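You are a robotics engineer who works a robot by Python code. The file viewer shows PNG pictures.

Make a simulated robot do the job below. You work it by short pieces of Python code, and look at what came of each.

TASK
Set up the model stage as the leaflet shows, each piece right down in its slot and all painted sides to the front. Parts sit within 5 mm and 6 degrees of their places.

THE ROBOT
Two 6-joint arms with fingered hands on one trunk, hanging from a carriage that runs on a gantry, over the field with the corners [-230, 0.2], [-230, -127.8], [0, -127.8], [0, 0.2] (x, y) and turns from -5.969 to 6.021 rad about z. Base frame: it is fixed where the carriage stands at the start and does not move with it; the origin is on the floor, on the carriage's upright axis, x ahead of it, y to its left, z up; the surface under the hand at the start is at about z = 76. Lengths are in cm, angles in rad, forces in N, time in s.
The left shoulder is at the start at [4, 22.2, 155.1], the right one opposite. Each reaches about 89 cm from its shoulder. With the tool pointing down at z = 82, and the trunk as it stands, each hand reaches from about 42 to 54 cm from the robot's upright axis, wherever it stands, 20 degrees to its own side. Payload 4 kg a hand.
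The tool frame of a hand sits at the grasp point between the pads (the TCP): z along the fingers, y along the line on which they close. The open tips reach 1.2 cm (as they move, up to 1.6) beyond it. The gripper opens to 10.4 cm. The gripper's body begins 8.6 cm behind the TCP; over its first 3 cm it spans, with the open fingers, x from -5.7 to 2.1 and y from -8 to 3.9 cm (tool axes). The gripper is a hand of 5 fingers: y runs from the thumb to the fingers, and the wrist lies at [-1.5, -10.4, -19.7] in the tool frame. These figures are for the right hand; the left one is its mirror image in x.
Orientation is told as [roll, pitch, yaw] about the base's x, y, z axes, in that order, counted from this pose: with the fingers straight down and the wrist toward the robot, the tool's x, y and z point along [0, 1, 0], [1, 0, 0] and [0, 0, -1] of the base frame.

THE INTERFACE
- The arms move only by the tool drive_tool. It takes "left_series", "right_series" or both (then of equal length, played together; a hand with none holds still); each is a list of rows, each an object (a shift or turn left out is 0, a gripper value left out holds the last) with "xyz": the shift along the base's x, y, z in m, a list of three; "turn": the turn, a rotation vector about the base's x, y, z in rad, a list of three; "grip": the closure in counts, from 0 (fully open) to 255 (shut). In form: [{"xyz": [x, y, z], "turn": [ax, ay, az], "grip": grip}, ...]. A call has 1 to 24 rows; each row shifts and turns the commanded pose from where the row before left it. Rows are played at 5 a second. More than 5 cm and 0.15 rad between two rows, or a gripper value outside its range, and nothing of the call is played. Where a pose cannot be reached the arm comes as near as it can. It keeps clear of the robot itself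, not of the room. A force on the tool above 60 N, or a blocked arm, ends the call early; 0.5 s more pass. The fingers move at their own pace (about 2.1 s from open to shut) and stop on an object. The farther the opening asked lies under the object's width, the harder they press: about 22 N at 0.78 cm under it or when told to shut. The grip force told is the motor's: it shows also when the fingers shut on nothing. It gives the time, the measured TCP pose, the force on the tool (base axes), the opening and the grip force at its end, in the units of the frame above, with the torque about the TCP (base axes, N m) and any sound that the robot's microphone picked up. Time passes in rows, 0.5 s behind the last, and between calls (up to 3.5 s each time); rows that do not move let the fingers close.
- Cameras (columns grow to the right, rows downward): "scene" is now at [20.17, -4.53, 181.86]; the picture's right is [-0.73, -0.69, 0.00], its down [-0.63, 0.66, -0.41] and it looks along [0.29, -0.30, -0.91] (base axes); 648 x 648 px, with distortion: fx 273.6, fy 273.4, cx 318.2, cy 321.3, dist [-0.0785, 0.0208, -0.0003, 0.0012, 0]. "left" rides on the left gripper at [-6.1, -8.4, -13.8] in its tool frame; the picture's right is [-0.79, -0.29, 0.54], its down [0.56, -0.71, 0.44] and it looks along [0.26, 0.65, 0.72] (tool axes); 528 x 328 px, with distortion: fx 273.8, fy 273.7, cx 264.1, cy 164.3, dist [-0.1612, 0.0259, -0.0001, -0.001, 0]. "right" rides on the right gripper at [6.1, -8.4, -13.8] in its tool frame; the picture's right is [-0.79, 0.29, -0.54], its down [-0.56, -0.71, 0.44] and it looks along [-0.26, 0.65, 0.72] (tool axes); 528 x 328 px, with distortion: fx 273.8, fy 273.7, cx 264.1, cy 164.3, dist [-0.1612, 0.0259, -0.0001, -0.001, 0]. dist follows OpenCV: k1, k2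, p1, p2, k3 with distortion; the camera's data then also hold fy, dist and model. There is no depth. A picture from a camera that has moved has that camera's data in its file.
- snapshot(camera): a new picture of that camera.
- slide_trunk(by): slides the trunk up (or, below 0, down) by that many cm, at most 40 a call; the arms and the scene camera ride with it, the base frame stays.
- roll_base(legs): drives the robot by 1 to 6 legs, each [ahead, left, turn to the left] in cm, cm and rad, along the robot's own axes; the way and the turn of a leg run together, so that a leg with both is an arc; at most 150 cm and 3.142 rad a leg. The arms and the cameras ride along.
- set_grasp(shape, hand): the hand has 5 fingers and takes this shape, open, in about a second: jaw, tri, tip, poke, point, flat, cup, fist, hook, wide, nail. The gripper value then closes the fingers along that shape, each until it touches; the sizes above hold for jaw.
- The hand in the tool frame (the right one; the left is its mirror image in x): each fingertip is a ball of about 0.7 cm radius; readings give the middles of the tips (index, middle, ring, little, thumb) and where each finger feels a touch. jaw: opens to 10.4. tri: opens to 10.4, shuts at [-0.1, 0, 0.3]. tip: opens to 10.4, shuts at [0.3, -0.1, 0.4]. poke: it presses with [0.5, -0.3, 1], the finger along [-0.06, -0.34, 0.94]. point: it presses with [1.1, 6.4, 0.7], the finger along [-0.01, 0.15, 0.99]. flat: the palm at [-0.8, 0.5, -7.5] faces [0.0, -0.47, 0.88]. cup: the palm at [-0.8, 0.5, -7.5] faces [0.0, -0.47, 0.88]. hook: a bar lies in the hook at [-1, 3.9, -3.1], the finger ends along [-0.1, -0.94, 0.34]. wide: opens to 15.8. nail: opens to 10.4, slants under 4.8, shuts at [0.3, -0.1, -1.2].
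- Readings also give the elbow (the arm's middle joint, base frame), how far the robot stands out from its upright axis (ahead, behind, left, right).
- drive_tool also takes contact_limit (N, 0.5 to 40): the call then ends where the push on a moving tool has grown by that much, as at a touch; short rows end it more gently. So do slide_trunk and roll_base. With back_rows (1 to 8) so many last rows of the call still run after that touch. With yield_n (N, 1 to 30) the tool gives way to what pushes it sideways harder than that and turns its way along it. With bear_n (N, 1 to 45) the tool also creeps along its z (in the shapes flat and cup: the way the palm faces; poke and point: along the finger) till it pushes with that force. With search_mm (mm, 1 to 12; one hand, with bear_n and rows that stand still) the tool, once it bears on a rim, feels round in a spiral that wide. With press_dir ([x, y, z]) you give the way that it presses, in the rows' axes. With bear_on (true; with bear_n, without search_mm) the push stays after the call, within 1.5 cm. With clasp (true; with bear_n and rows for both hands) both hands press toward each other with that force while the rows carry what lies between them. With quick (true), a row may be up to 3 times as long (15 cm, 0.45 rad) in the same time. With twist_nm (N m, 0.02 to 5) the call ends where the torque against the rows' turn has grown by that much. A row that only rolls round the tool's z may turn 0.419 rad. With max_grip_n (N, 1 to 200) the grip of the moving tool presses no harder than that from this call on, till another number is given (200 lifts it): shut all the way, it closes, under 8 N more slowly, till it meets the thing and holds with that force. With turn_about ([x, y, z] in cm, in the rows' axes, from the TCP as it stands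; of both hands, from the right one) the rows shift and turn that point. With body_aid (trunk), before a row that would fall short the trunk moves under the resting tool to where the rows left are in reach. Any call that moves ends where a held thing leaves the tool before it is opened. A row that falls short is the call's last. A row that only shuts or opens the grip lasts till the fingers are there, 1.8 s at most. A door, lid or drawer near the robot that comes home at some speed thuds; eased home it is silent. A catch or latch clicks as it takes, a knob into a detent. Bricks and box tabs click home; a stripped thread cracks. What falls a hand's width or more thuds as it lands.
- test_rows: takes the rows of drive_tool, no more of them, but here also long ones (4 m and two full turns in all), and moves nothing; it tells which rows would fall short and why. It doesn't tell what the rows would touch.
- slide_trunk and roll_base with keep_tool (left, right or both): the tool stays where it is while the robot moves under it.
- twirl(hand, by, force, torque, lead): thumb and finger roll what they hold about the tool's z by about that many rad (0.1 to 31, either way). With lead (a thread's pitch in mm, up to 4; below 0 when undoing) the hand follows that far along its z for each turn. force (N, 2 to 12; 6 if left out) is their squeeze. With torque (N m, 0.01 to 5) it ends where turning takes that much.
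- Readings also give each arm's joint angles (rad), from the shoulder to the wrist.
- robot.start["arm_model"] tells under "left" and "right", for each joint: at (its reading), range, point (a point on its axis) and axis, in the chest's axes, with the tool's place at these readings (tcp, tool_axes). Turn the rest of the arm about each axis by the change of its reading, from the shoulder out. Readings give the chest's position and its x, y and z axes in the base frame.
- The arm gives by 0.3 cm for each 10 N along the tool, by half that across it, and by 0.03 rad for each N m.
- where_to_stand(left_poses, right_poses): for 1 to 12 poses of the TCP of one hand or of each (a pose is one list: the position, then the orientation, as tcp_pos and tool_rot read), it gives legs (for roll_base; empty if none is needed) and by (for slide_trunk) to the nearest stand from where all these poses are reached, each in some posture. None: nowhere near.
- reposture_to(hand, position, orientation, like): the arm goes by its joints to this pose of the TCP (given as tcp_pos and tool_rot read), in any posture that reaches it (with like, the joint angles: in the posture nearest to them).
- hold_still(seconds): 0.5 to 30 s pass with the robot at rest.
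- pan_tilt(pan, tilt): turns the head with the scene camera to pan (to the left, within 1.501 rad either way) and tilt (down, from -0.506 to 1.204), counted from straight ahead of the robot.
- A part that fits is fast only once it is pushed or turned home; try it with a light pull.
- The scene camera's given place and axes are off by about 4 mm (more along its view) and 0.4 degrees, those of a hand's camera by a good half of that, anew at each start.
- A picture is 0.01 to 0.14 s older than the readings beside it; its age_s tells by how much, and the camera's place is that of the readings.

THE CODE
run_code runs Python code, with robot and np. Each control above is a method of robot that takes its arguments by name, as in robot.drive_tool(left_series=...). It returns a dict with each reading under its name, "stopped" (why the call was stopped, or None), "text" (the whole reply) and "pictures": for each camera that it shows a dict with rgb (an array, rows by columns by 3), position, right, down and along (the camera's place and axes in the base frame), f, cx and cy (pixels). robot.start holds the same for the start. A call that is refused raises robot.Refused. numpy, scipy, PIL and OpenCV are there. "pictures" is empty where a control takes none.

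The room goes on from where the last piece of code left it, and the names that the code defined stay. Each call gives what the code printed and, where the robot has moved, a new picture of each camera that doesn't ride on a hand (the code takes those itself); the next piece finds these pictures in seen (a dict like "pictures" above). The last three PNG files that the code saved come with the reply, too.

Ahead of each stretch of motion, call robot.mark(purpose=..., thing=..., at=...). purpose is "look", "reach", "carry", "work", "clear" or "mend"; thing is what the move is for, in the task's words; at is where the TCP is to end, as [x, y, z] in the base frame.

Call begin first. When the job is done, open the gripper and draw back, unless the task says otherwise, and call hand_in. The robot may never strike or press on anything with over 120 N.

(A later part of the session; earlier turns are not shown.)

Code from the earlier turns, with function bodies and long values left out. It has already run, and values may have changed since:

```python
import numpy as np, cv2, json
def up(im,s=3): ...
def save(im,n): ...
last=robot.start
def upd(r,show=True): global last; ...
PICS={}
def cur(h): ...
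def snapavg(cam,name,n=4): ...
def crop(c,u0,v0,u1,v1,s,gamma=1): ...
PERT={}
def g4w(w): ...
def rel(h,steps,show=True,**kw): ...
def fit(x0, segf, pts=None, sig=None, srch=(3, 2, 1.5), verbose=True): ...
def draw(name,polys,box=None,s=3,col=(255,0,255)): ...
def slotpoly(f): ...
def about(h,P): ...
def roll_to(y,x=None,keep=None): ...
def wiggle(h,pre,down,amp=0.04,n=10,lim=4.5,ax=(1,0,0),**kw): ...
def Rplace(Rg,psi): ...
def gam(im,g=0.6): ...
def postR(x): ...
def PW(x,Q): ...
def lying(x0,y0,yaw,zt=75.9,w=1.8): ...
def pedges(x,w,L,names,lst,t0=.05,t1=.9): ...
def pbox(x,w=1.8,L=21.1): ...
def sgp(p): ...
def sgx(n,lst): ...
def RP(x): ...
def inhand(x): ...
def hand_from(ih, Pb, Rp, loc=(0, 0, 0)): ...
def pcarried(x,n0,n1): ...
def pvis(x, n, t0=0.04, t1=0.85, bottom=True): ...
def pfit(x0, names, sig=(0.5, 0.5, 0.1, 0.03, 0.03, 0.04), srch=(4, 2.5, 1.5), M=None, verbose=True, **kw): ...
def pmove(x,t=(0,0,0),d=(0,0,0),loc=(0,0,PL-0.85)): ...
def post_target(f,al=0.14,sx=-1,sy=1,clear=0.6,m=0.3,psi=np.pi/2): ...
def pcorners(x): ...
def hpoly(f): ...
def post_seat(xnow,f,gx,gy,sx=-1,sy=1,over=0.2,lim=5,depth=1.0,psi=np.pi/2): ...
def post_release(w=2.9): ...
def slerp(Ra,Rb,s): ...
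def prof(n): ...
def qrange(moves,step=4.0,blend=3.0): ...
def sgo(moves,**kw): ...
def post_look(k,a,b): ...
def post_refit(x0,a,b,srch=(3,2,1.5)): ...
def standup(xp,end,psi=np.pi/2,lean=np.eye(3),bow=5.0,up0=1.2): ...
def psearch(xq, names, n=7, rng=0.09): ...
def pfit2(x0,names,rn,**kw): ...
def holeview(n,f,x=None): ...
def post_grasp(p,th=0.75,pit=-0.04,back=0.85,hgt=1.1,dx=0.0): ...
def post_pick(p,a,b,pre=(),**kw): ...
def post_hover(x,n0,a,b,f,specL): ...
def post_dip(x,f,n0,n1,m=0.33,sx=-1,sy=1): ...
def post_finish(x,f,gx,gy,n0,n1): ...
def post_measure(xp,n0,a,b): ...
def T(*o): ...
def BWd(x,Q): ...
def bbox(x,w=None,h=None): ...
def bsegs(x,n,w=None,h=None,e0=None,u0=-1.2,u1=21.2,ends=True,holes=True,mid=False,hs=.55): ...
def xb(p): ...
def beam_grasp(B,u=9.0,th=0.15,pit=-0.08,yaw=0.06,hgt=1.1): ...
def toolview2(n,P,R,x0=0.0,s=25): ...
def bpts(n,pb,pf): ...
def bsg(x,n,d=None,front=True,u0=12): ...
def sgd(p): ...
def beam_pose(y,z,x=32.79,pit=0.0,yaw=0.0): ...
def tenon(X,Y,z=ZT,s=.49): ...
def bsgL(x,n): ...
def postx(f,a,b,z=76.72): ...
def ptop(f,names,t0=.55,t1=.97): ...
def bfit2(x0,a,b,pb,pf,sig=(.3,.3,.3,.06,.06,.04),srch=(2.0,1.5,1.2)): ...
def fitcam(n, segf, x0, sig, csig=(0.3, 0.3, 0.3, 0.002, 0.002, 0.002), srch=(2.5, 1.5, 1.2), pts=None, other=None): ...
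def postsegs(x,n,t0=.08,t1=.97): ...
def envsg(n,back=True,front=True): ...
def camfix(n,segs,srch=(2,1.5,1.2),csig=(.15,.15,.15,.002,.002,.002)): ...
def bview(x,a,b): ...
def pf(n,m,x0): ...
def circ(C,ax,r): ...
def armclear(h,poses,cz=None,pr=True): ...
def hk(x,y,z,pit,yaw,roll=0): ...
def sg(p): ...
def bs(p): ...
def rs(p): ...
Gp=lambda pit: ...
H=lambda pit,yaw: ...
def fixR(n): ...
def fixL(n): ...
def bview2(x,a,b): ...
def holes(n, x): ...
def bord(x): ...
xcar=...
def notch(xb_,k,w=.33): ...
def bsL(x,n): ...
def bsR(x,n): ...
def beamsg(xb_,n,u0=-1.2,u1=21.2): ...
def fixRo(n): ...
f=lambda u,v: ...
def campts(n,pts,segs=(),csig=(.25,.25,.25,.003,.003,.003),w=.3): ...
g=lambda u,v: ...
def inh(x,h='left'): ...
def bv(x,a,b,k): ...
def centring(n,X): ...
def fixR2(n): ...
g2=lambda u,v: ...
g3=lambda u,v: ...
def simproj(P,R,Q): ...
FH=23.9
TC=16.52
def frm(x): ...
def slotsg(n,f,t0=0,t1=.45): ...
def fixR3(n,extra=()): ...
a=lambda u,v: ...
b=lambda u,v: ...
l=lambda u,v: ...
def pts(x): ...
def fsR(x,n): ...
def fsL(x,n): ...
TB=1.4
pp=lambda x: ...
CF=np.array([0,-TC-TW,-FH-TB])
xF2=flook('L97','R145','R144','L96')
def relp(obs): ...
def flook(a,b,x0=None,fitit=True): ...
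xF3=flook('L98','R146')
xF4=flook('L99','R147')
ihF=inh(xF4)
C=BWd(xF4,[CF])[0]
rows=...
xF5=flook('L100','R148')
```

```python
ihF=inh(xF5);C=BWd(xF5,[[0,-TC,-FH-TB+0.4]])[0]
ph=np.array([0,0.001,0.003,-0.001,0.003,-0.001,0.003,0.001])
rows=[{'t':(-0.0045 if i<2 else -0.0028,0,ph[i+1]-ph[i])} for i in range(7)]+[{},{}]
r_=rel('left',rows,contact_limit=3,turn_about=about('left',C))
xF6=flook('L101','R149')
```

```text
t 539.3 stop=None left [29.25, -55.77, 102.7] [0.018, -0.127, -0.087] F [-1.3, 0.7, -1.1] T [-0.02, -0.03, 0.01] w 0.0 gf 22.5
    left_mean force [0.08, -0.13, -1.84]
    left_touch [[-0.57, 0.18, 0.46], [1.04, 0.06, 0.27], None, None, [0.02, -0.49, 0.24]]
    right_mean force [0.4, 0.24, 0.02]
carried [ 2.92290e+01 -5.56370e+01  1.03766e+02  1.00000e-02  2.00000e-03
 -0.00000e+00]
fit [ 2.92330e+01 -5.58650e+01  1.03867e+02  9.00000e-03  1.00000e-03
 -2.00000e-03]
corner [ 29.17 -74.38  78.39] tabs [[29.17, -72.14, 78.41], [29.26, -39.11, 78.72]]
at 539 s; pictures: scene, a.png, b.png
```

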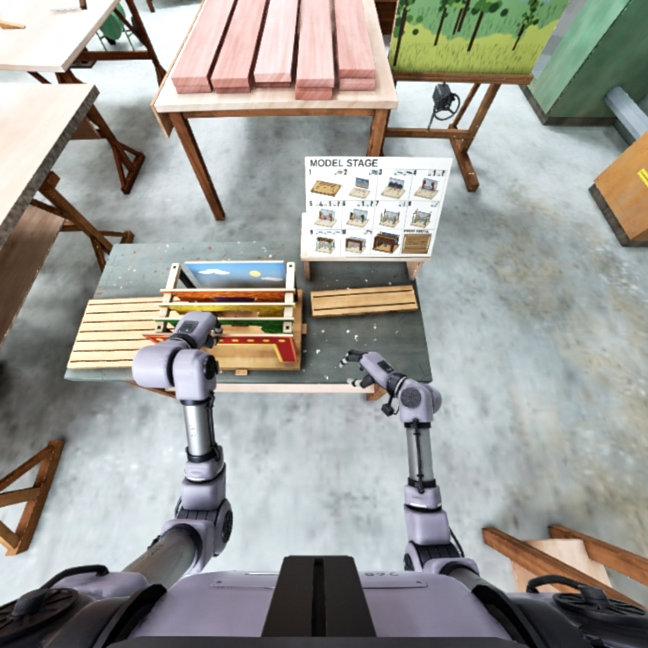

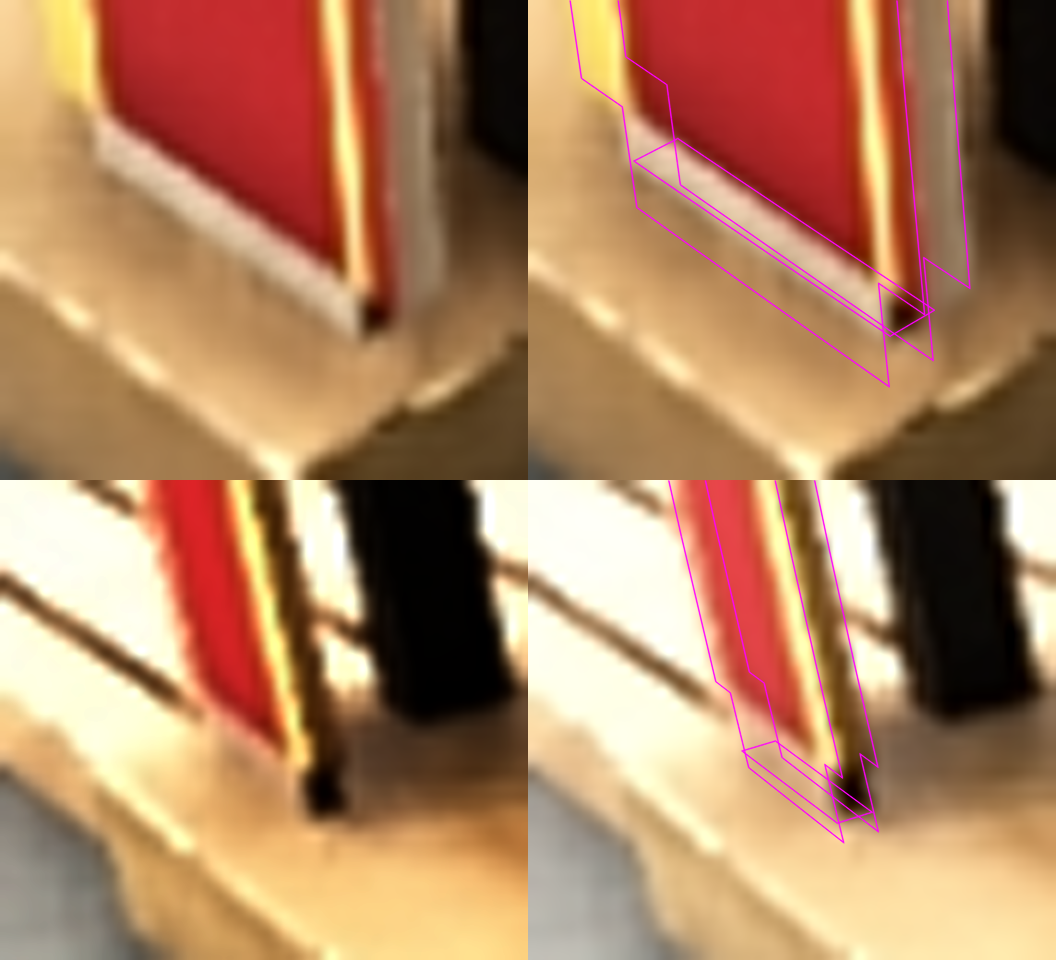

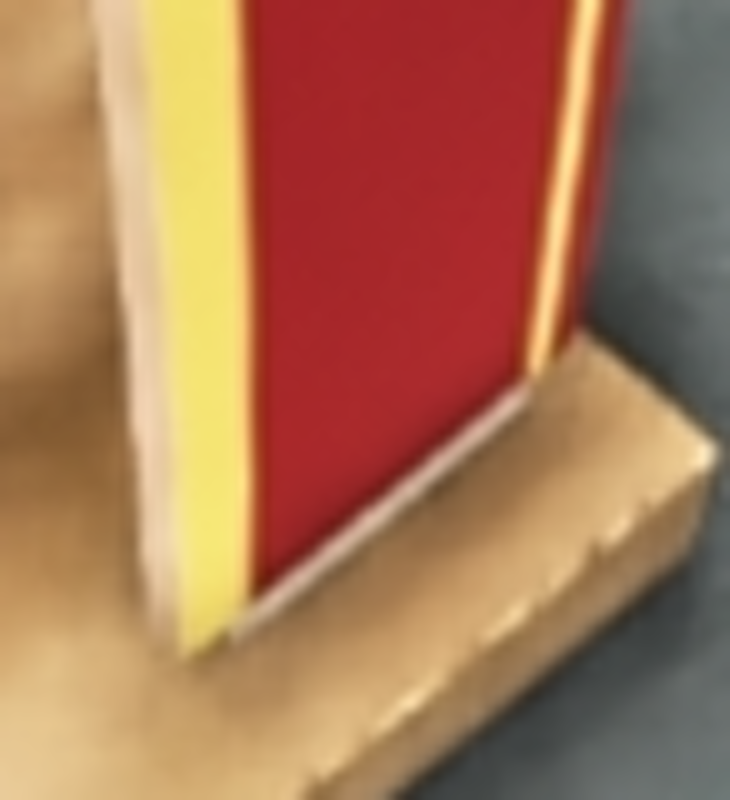

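```python
robot.mark(purpose='work',thing='red frame: press down into its slots',at=[29.2,-55.6,101.8])
rows=[{'d':(0,0.05,-0.25),'t':(-0.003,0,0)}]*3+[{'d':(0,0,-0.2)},{'d':(0,0,-0.15)},{},{}]
r_=rel('left',rows,contact_limit=9)
xF7=flook('L102','R150')
```

```text
t 540.9 stop=None left [29.26, -55.69, 101.74] [0.012, -0.131, -0.086] F [0.0, -0.7, 2.9] T [0.01, -0.05, 0.02] w 0.0 gf 22.3
    left_mean force [0.39, -0.27, 2.4]
    left_touch [[-0.62, 0.18, 0.35], [0.97, 0.13, 0.26], None, None, [0.0, -0.5, 0.33]]
    right_mean force [-0.18, -0.42, 0.22]
carried [ 2.92350e+01 -5.55510e+01  1.02805e+02  4.00000e-03 -1.00000e-03
  0.00000e+00]
fit [ 2.92260e+01 -5.56900e+01  1.03023e+02  0.00000e+00  1.00000e-03
 -2.00000e-03]
corner [ 29.16 -74.45  77.72] tabs [[29.17, -72.21, 77.72], [29.25, -39.17, 77.72]]
at 541 s; pictures: scene, a.png, b.png
```

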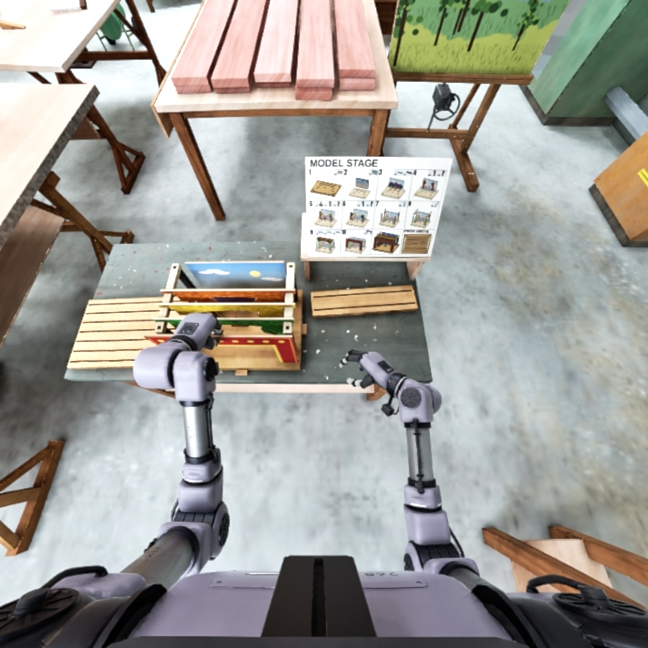

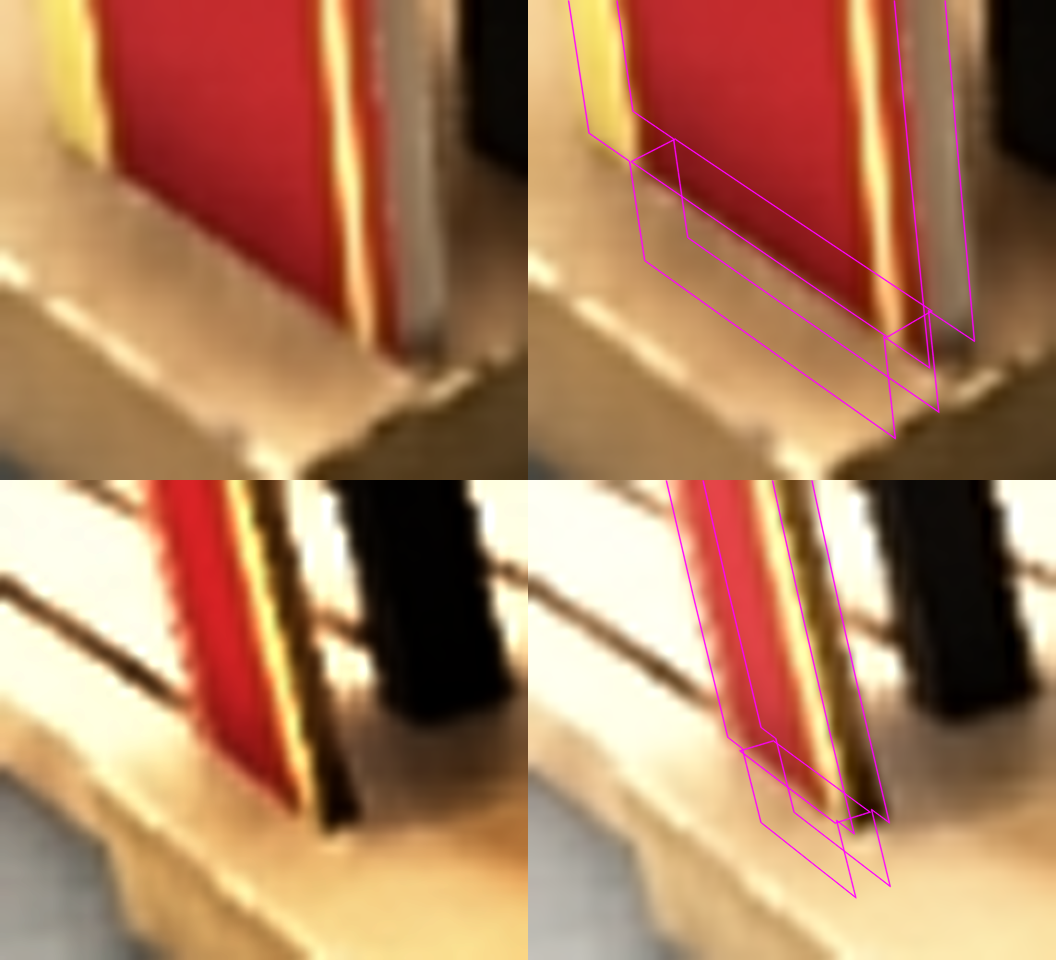

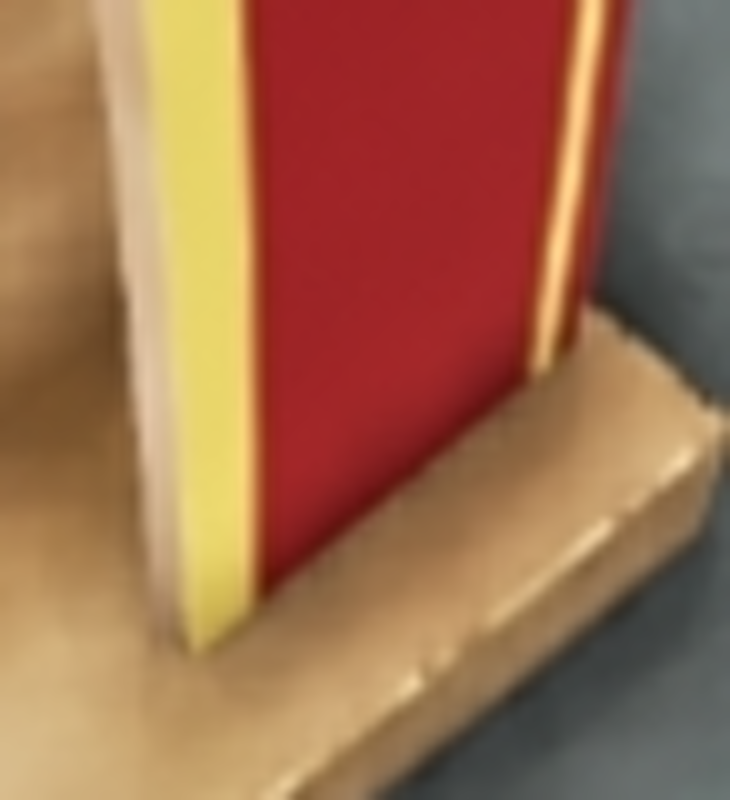

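```python
robot.mark(purpose='clear',thing='red frame',at=[14.3,-55.7,106])
r_=rel('left',[{'g':g4w(2.3)},{'d':(0,0,0.7)},{'d':(0,0,1.8)},{'d':(0,0,1.8)}])
snapavg('left','L103');snapavg('right','R151');PERT['R151']=PERT['R144'].copy()
xFs=np.array([29.21,-55.67,103.0,0,0,0])
save(np.vstack([draw('L103',frm(xFs),s=2),draw('R151',frm(xFs),s=2)]),'a.png')
P,R=cur('left');print((np.array(last['left_fingertips'])@R.T+P).round(2)[[0,1,4]])
```

```text
t 544.1 stop=None left [29.24, -55.71, 106.02] [0.014, -0.131, -0.086] F [0.0, -0.1, 0.7] T [0.01, 0.05, 0.0] w 2.36 gf 0.0
[[ 31.02 -56.5  105.89]
 [ 31.25 -54.89 105.88]
 [ 27.32 -55.61 105.53]]
at 544 s; pictures: scene, a.png
```

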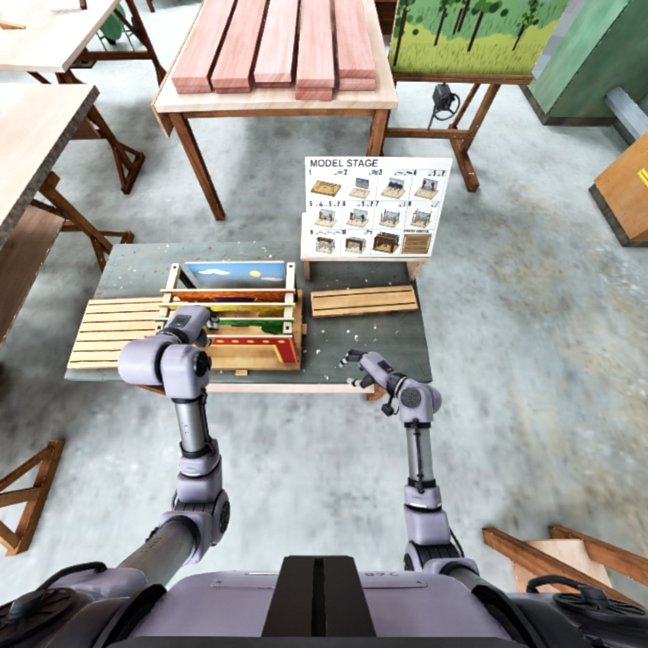

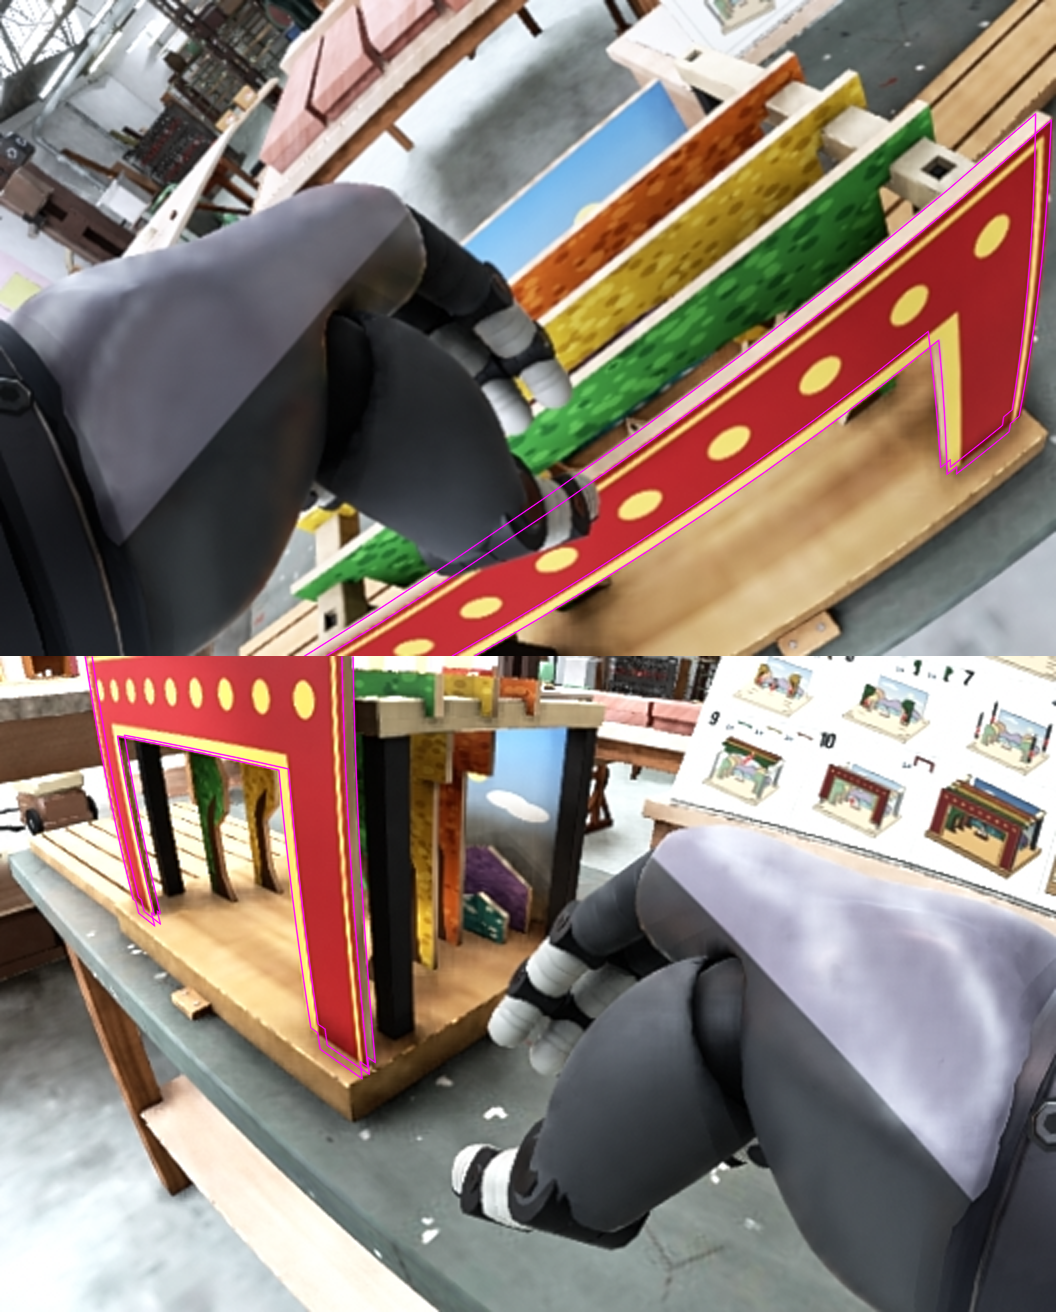

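```python
robot.mark(purpose='clear',thing='finished stage',at=[9,-45,106])
roll_to(-71,-37)
snapavg('left','L104');snapavg('right','R152');snapavg('scene','S26')
save(np.vstack([gam(np.array(up(PICS['L104']['rgb'],2)),.85),gam(np.array(up(PICS['R152']['rgb'],2)),.85)]),'a.png')
save(crop(PICS['S26'],160,160,480,340,3.3),'b.png')
```

```text
roll t 546.1 None [-37.24, -71.0, 141.13] [1.0, 0.0022, -0.0002] L [9.11, -44.73, 105.84] R [2.81, -79.32, 90.09]
at 546 s; pictures: scene, a.png, b.png
```

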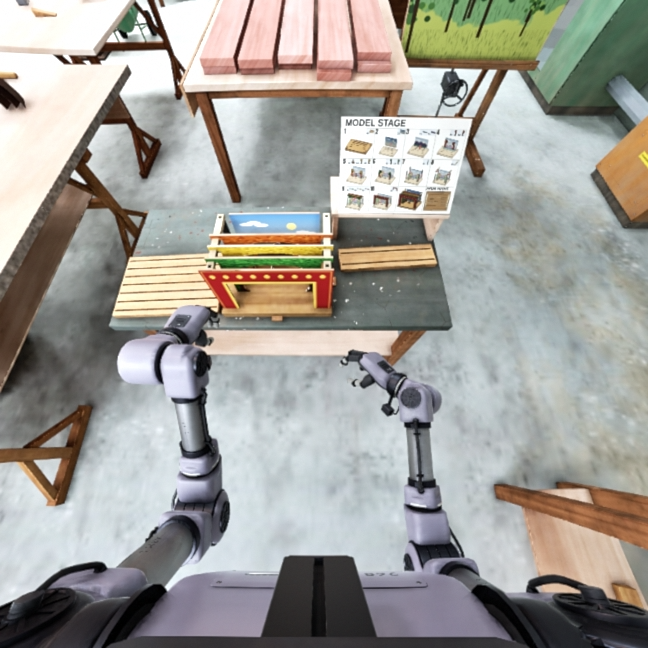

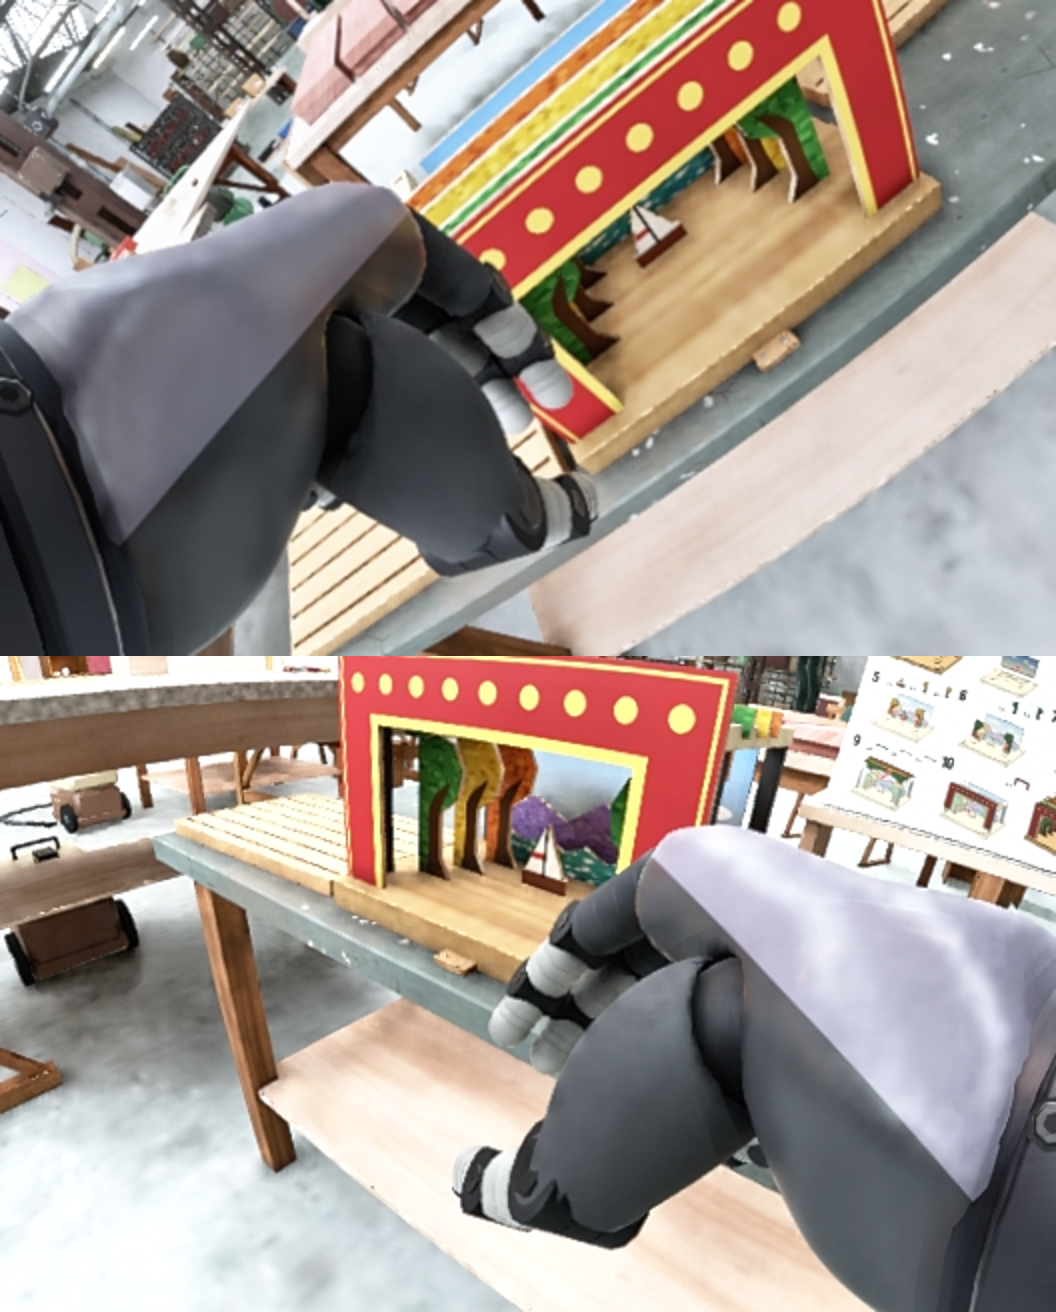

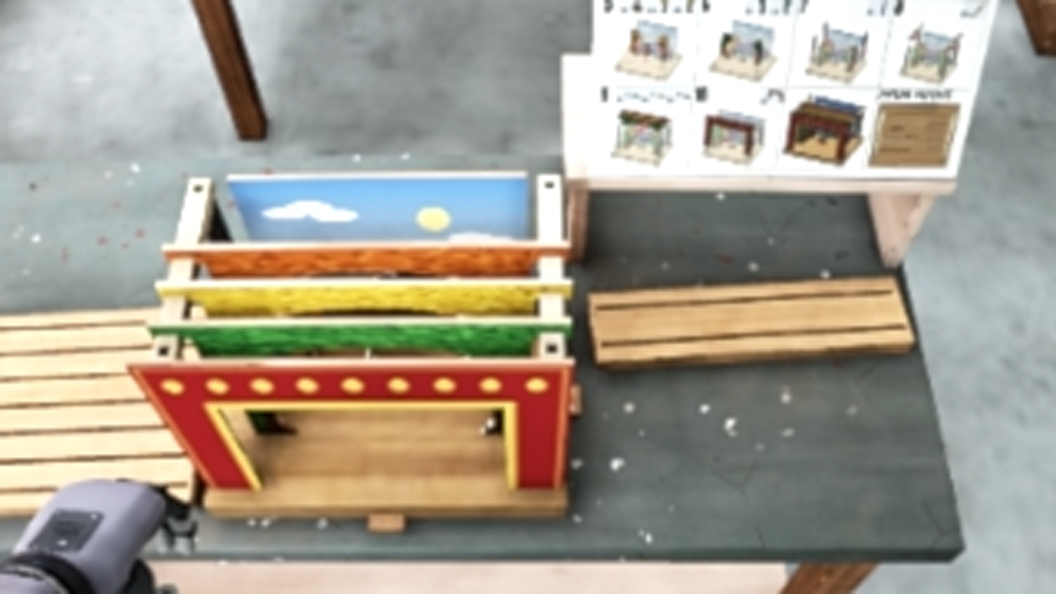

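```python
A=crop(PICS['R112'],330,0,528,130,5.3);B=crop(PICS['R151'],165,0,320,60,6.8)
w_=min(A.shape[1],B.shape[1]);save(np.vstack([A[:,:w_],gam(B[:,:w_],.8)]),'a.png')
for X in(34.92,39.42,43.92):print(X);centring('S26',X)
save(np.vstack([gam(crop(PICS['R142'],130,0,306,180,6),.8)]),'b.png')
print(last['left_gripper_width'],last['right_gripper_width'],last['left_gripper_force'],last['right_gripper_force'])
```

```text
34.92
end [ 34.9 -36.2 100.7] 0.04 (4) 187,186,143>231,221,181
end [ 34.9 -75.2 100.7] -0.08 (11) 76,85,65>170,186,152
beam [ 48.5 -37.9  99.6] -1.06 (9) 170,158,137>241,236,220 | 1.31 (6) 242,244,241>188,196,191
beam [ 48.5 -73.5  99.6] -1.74 (7) 167,143,125>125,109,93 | -1.17 (12) 150,141,127>241,240,235 | 1.20 (9) 235,236,228>158,161,153
39.42
end [ 39.4 -36.2 100.7] 0.03 (6) 222,219,185>161,165,149
end [ 39.4 -75.2 100.7] -0.25 (9) 127,119,93>211,197,154
beam [ 48.5 -37.9  99.6] -1.06 (9) 170,158,137>241,236,220 | 1.31 (6) 242,244,241>188,196,191
beam [ 48.5 -73.5  99.6] -1.74 (7) 167,143,125>125,109,93 | -1.17 (12) 150,141,127>241,240,235 | 1.20 (9) 235,236,228>158,161,153
43.92
end [ 43.9 -36.2 100.7] -0.16 (2) 222,186,158>222,199,180 | 0.25 (2) 217,200,184>188,190,182
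end [ 43.9 -75.2 100.7] -0.22 (8) 120,85,64>189,148,123
beam [ 48.5 -37.9  99.6] -1.06 (9) 170,158,137>241,236,220 | 1.31 (6) 242,244,241>188,196,191
beam [ 48.5 -73.5  99.6] -1.74 (7) 167,143,125>125,109,93 | -1.17 (12) 150,141,127>241,240,235 | 1.20 (9) 235,236,228>158,161,153
2.36 3.49 0.0 0.0
at 546 s; pictures: a.png, b.png
```

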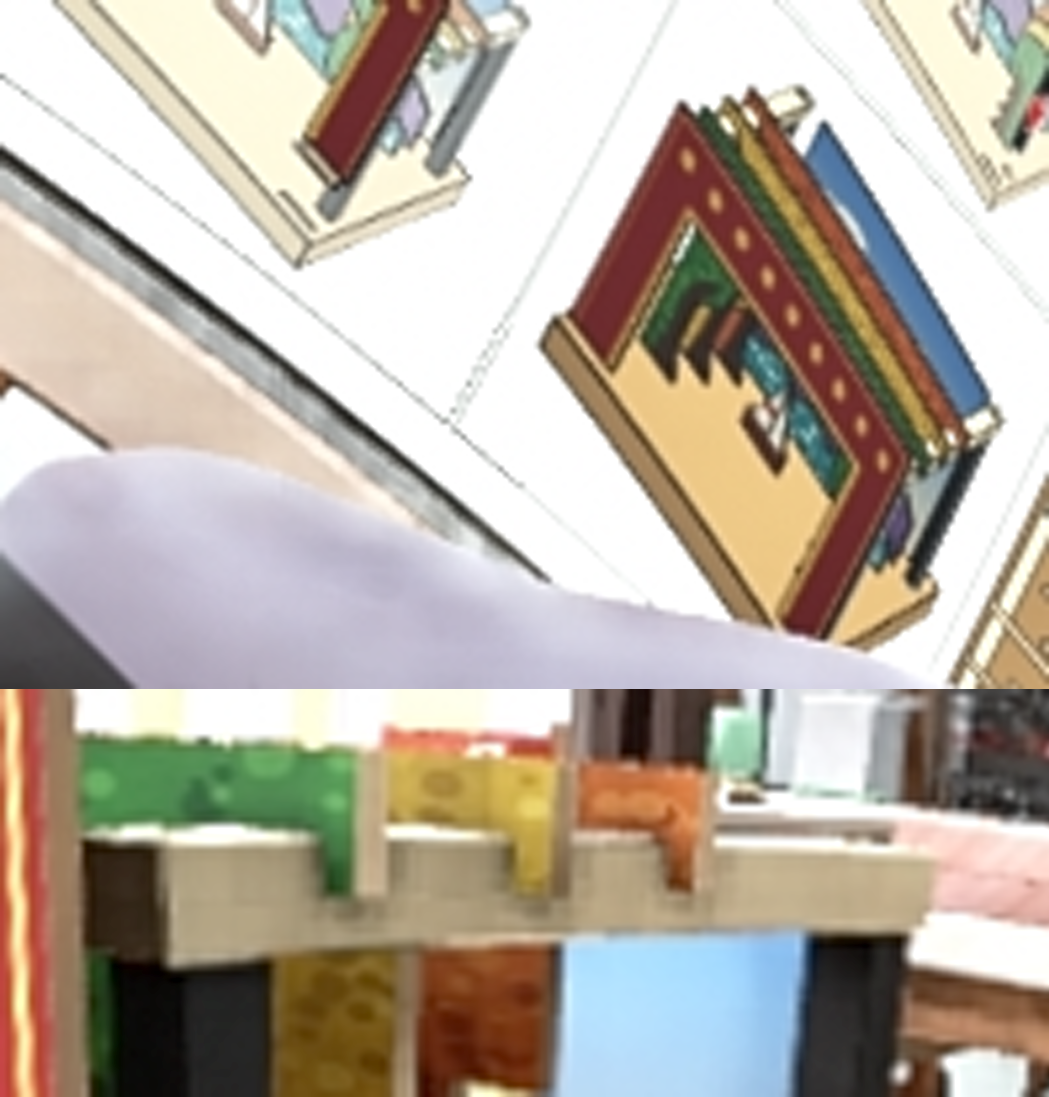

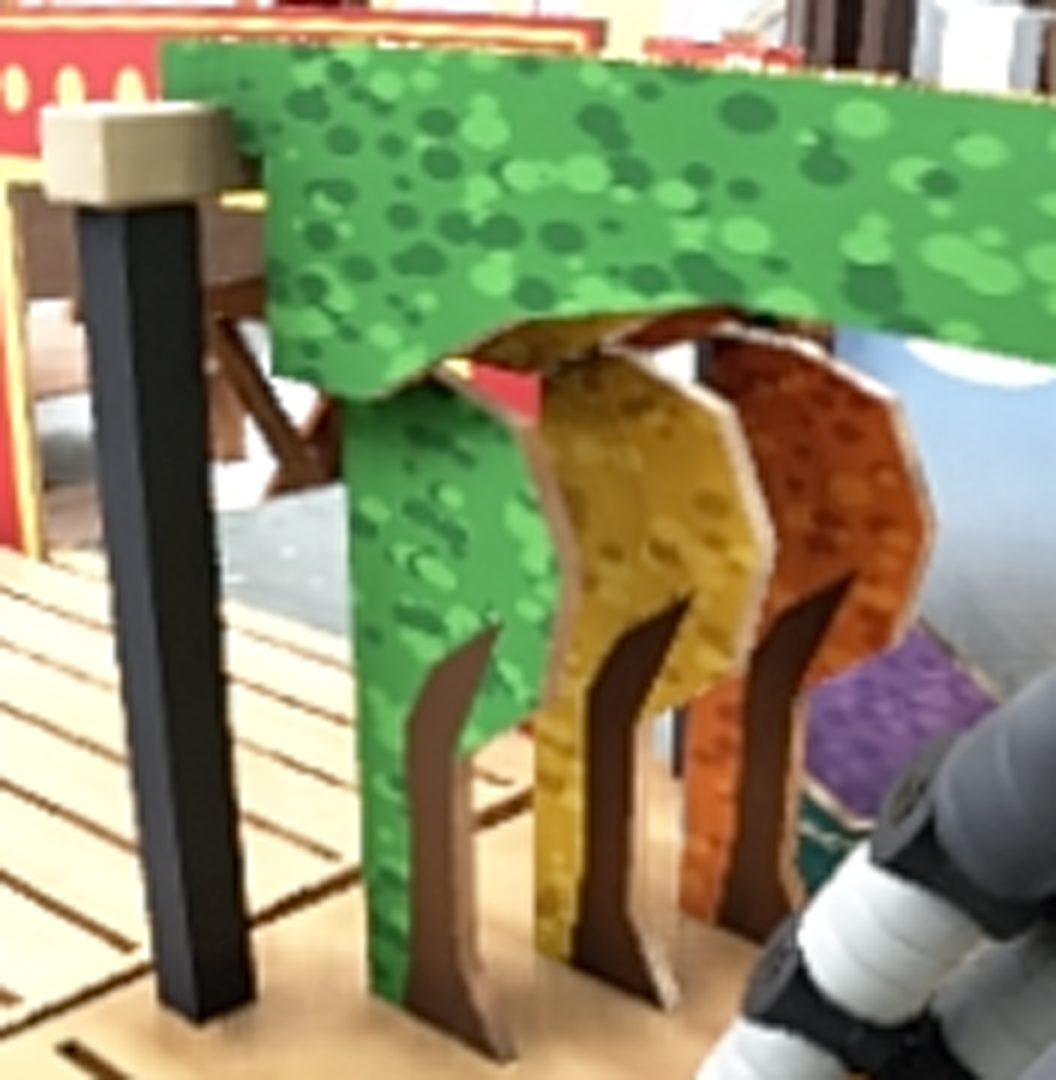

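```python
robot.mark(purpose='clear',thing='finished stage',at=[9.1,-44.7,105.8])
r_=robot.drive_tool(left_series=[{'xyz':[0,0,0],'grip':0}],right_series=[{'xyz':[0,0,0],'grip':0}]);upd(r_)
```

```text
t 552.0 stopped=None base [-37.36, -71.08, 0.003] chest [-37.28, -70.99, 141.13]
 left pos [9.0, -44.8, 105.95] rot [0.012, -0.129, -0.086] F [0.7, 0.3, -0.4] T [0.02, 0.0, 0.0] w 9.98 gf 0.0
 right pos [2.78, -79.32, 90.1] rot [0.599, -0.3, 0.351] F [0.3, -0.2, -0.4] T [0.05, -0.02, -0.02] w 9.77 gf 0.1
  left_mean force: [-0.01, -0.04, -0.04]
  right_mean force: [0.09, 0.02, 0.12]
  left joints allow a turn about the tool's z of: [1.571, -0.349]
  right joints allow a turn about the tool's z of: [0.349, -1.92]
at 552 s; pictures: scene
```

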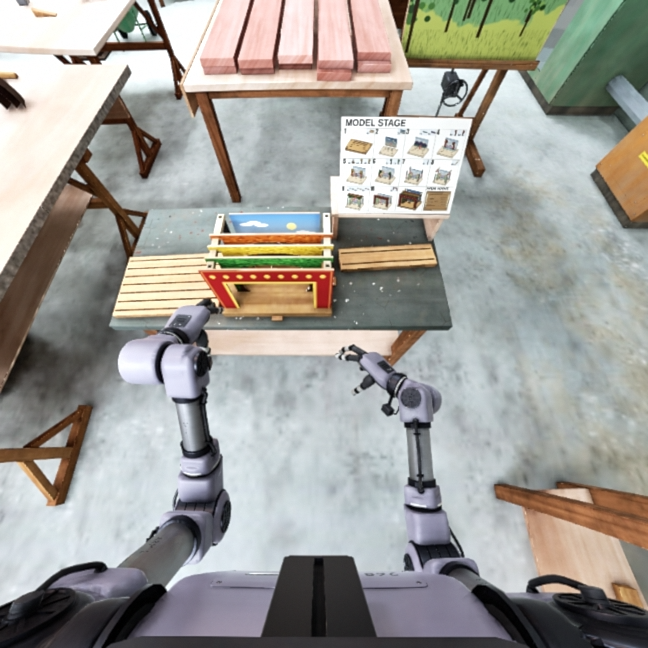

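Request:
hand_in()

```text
Handed in.
```

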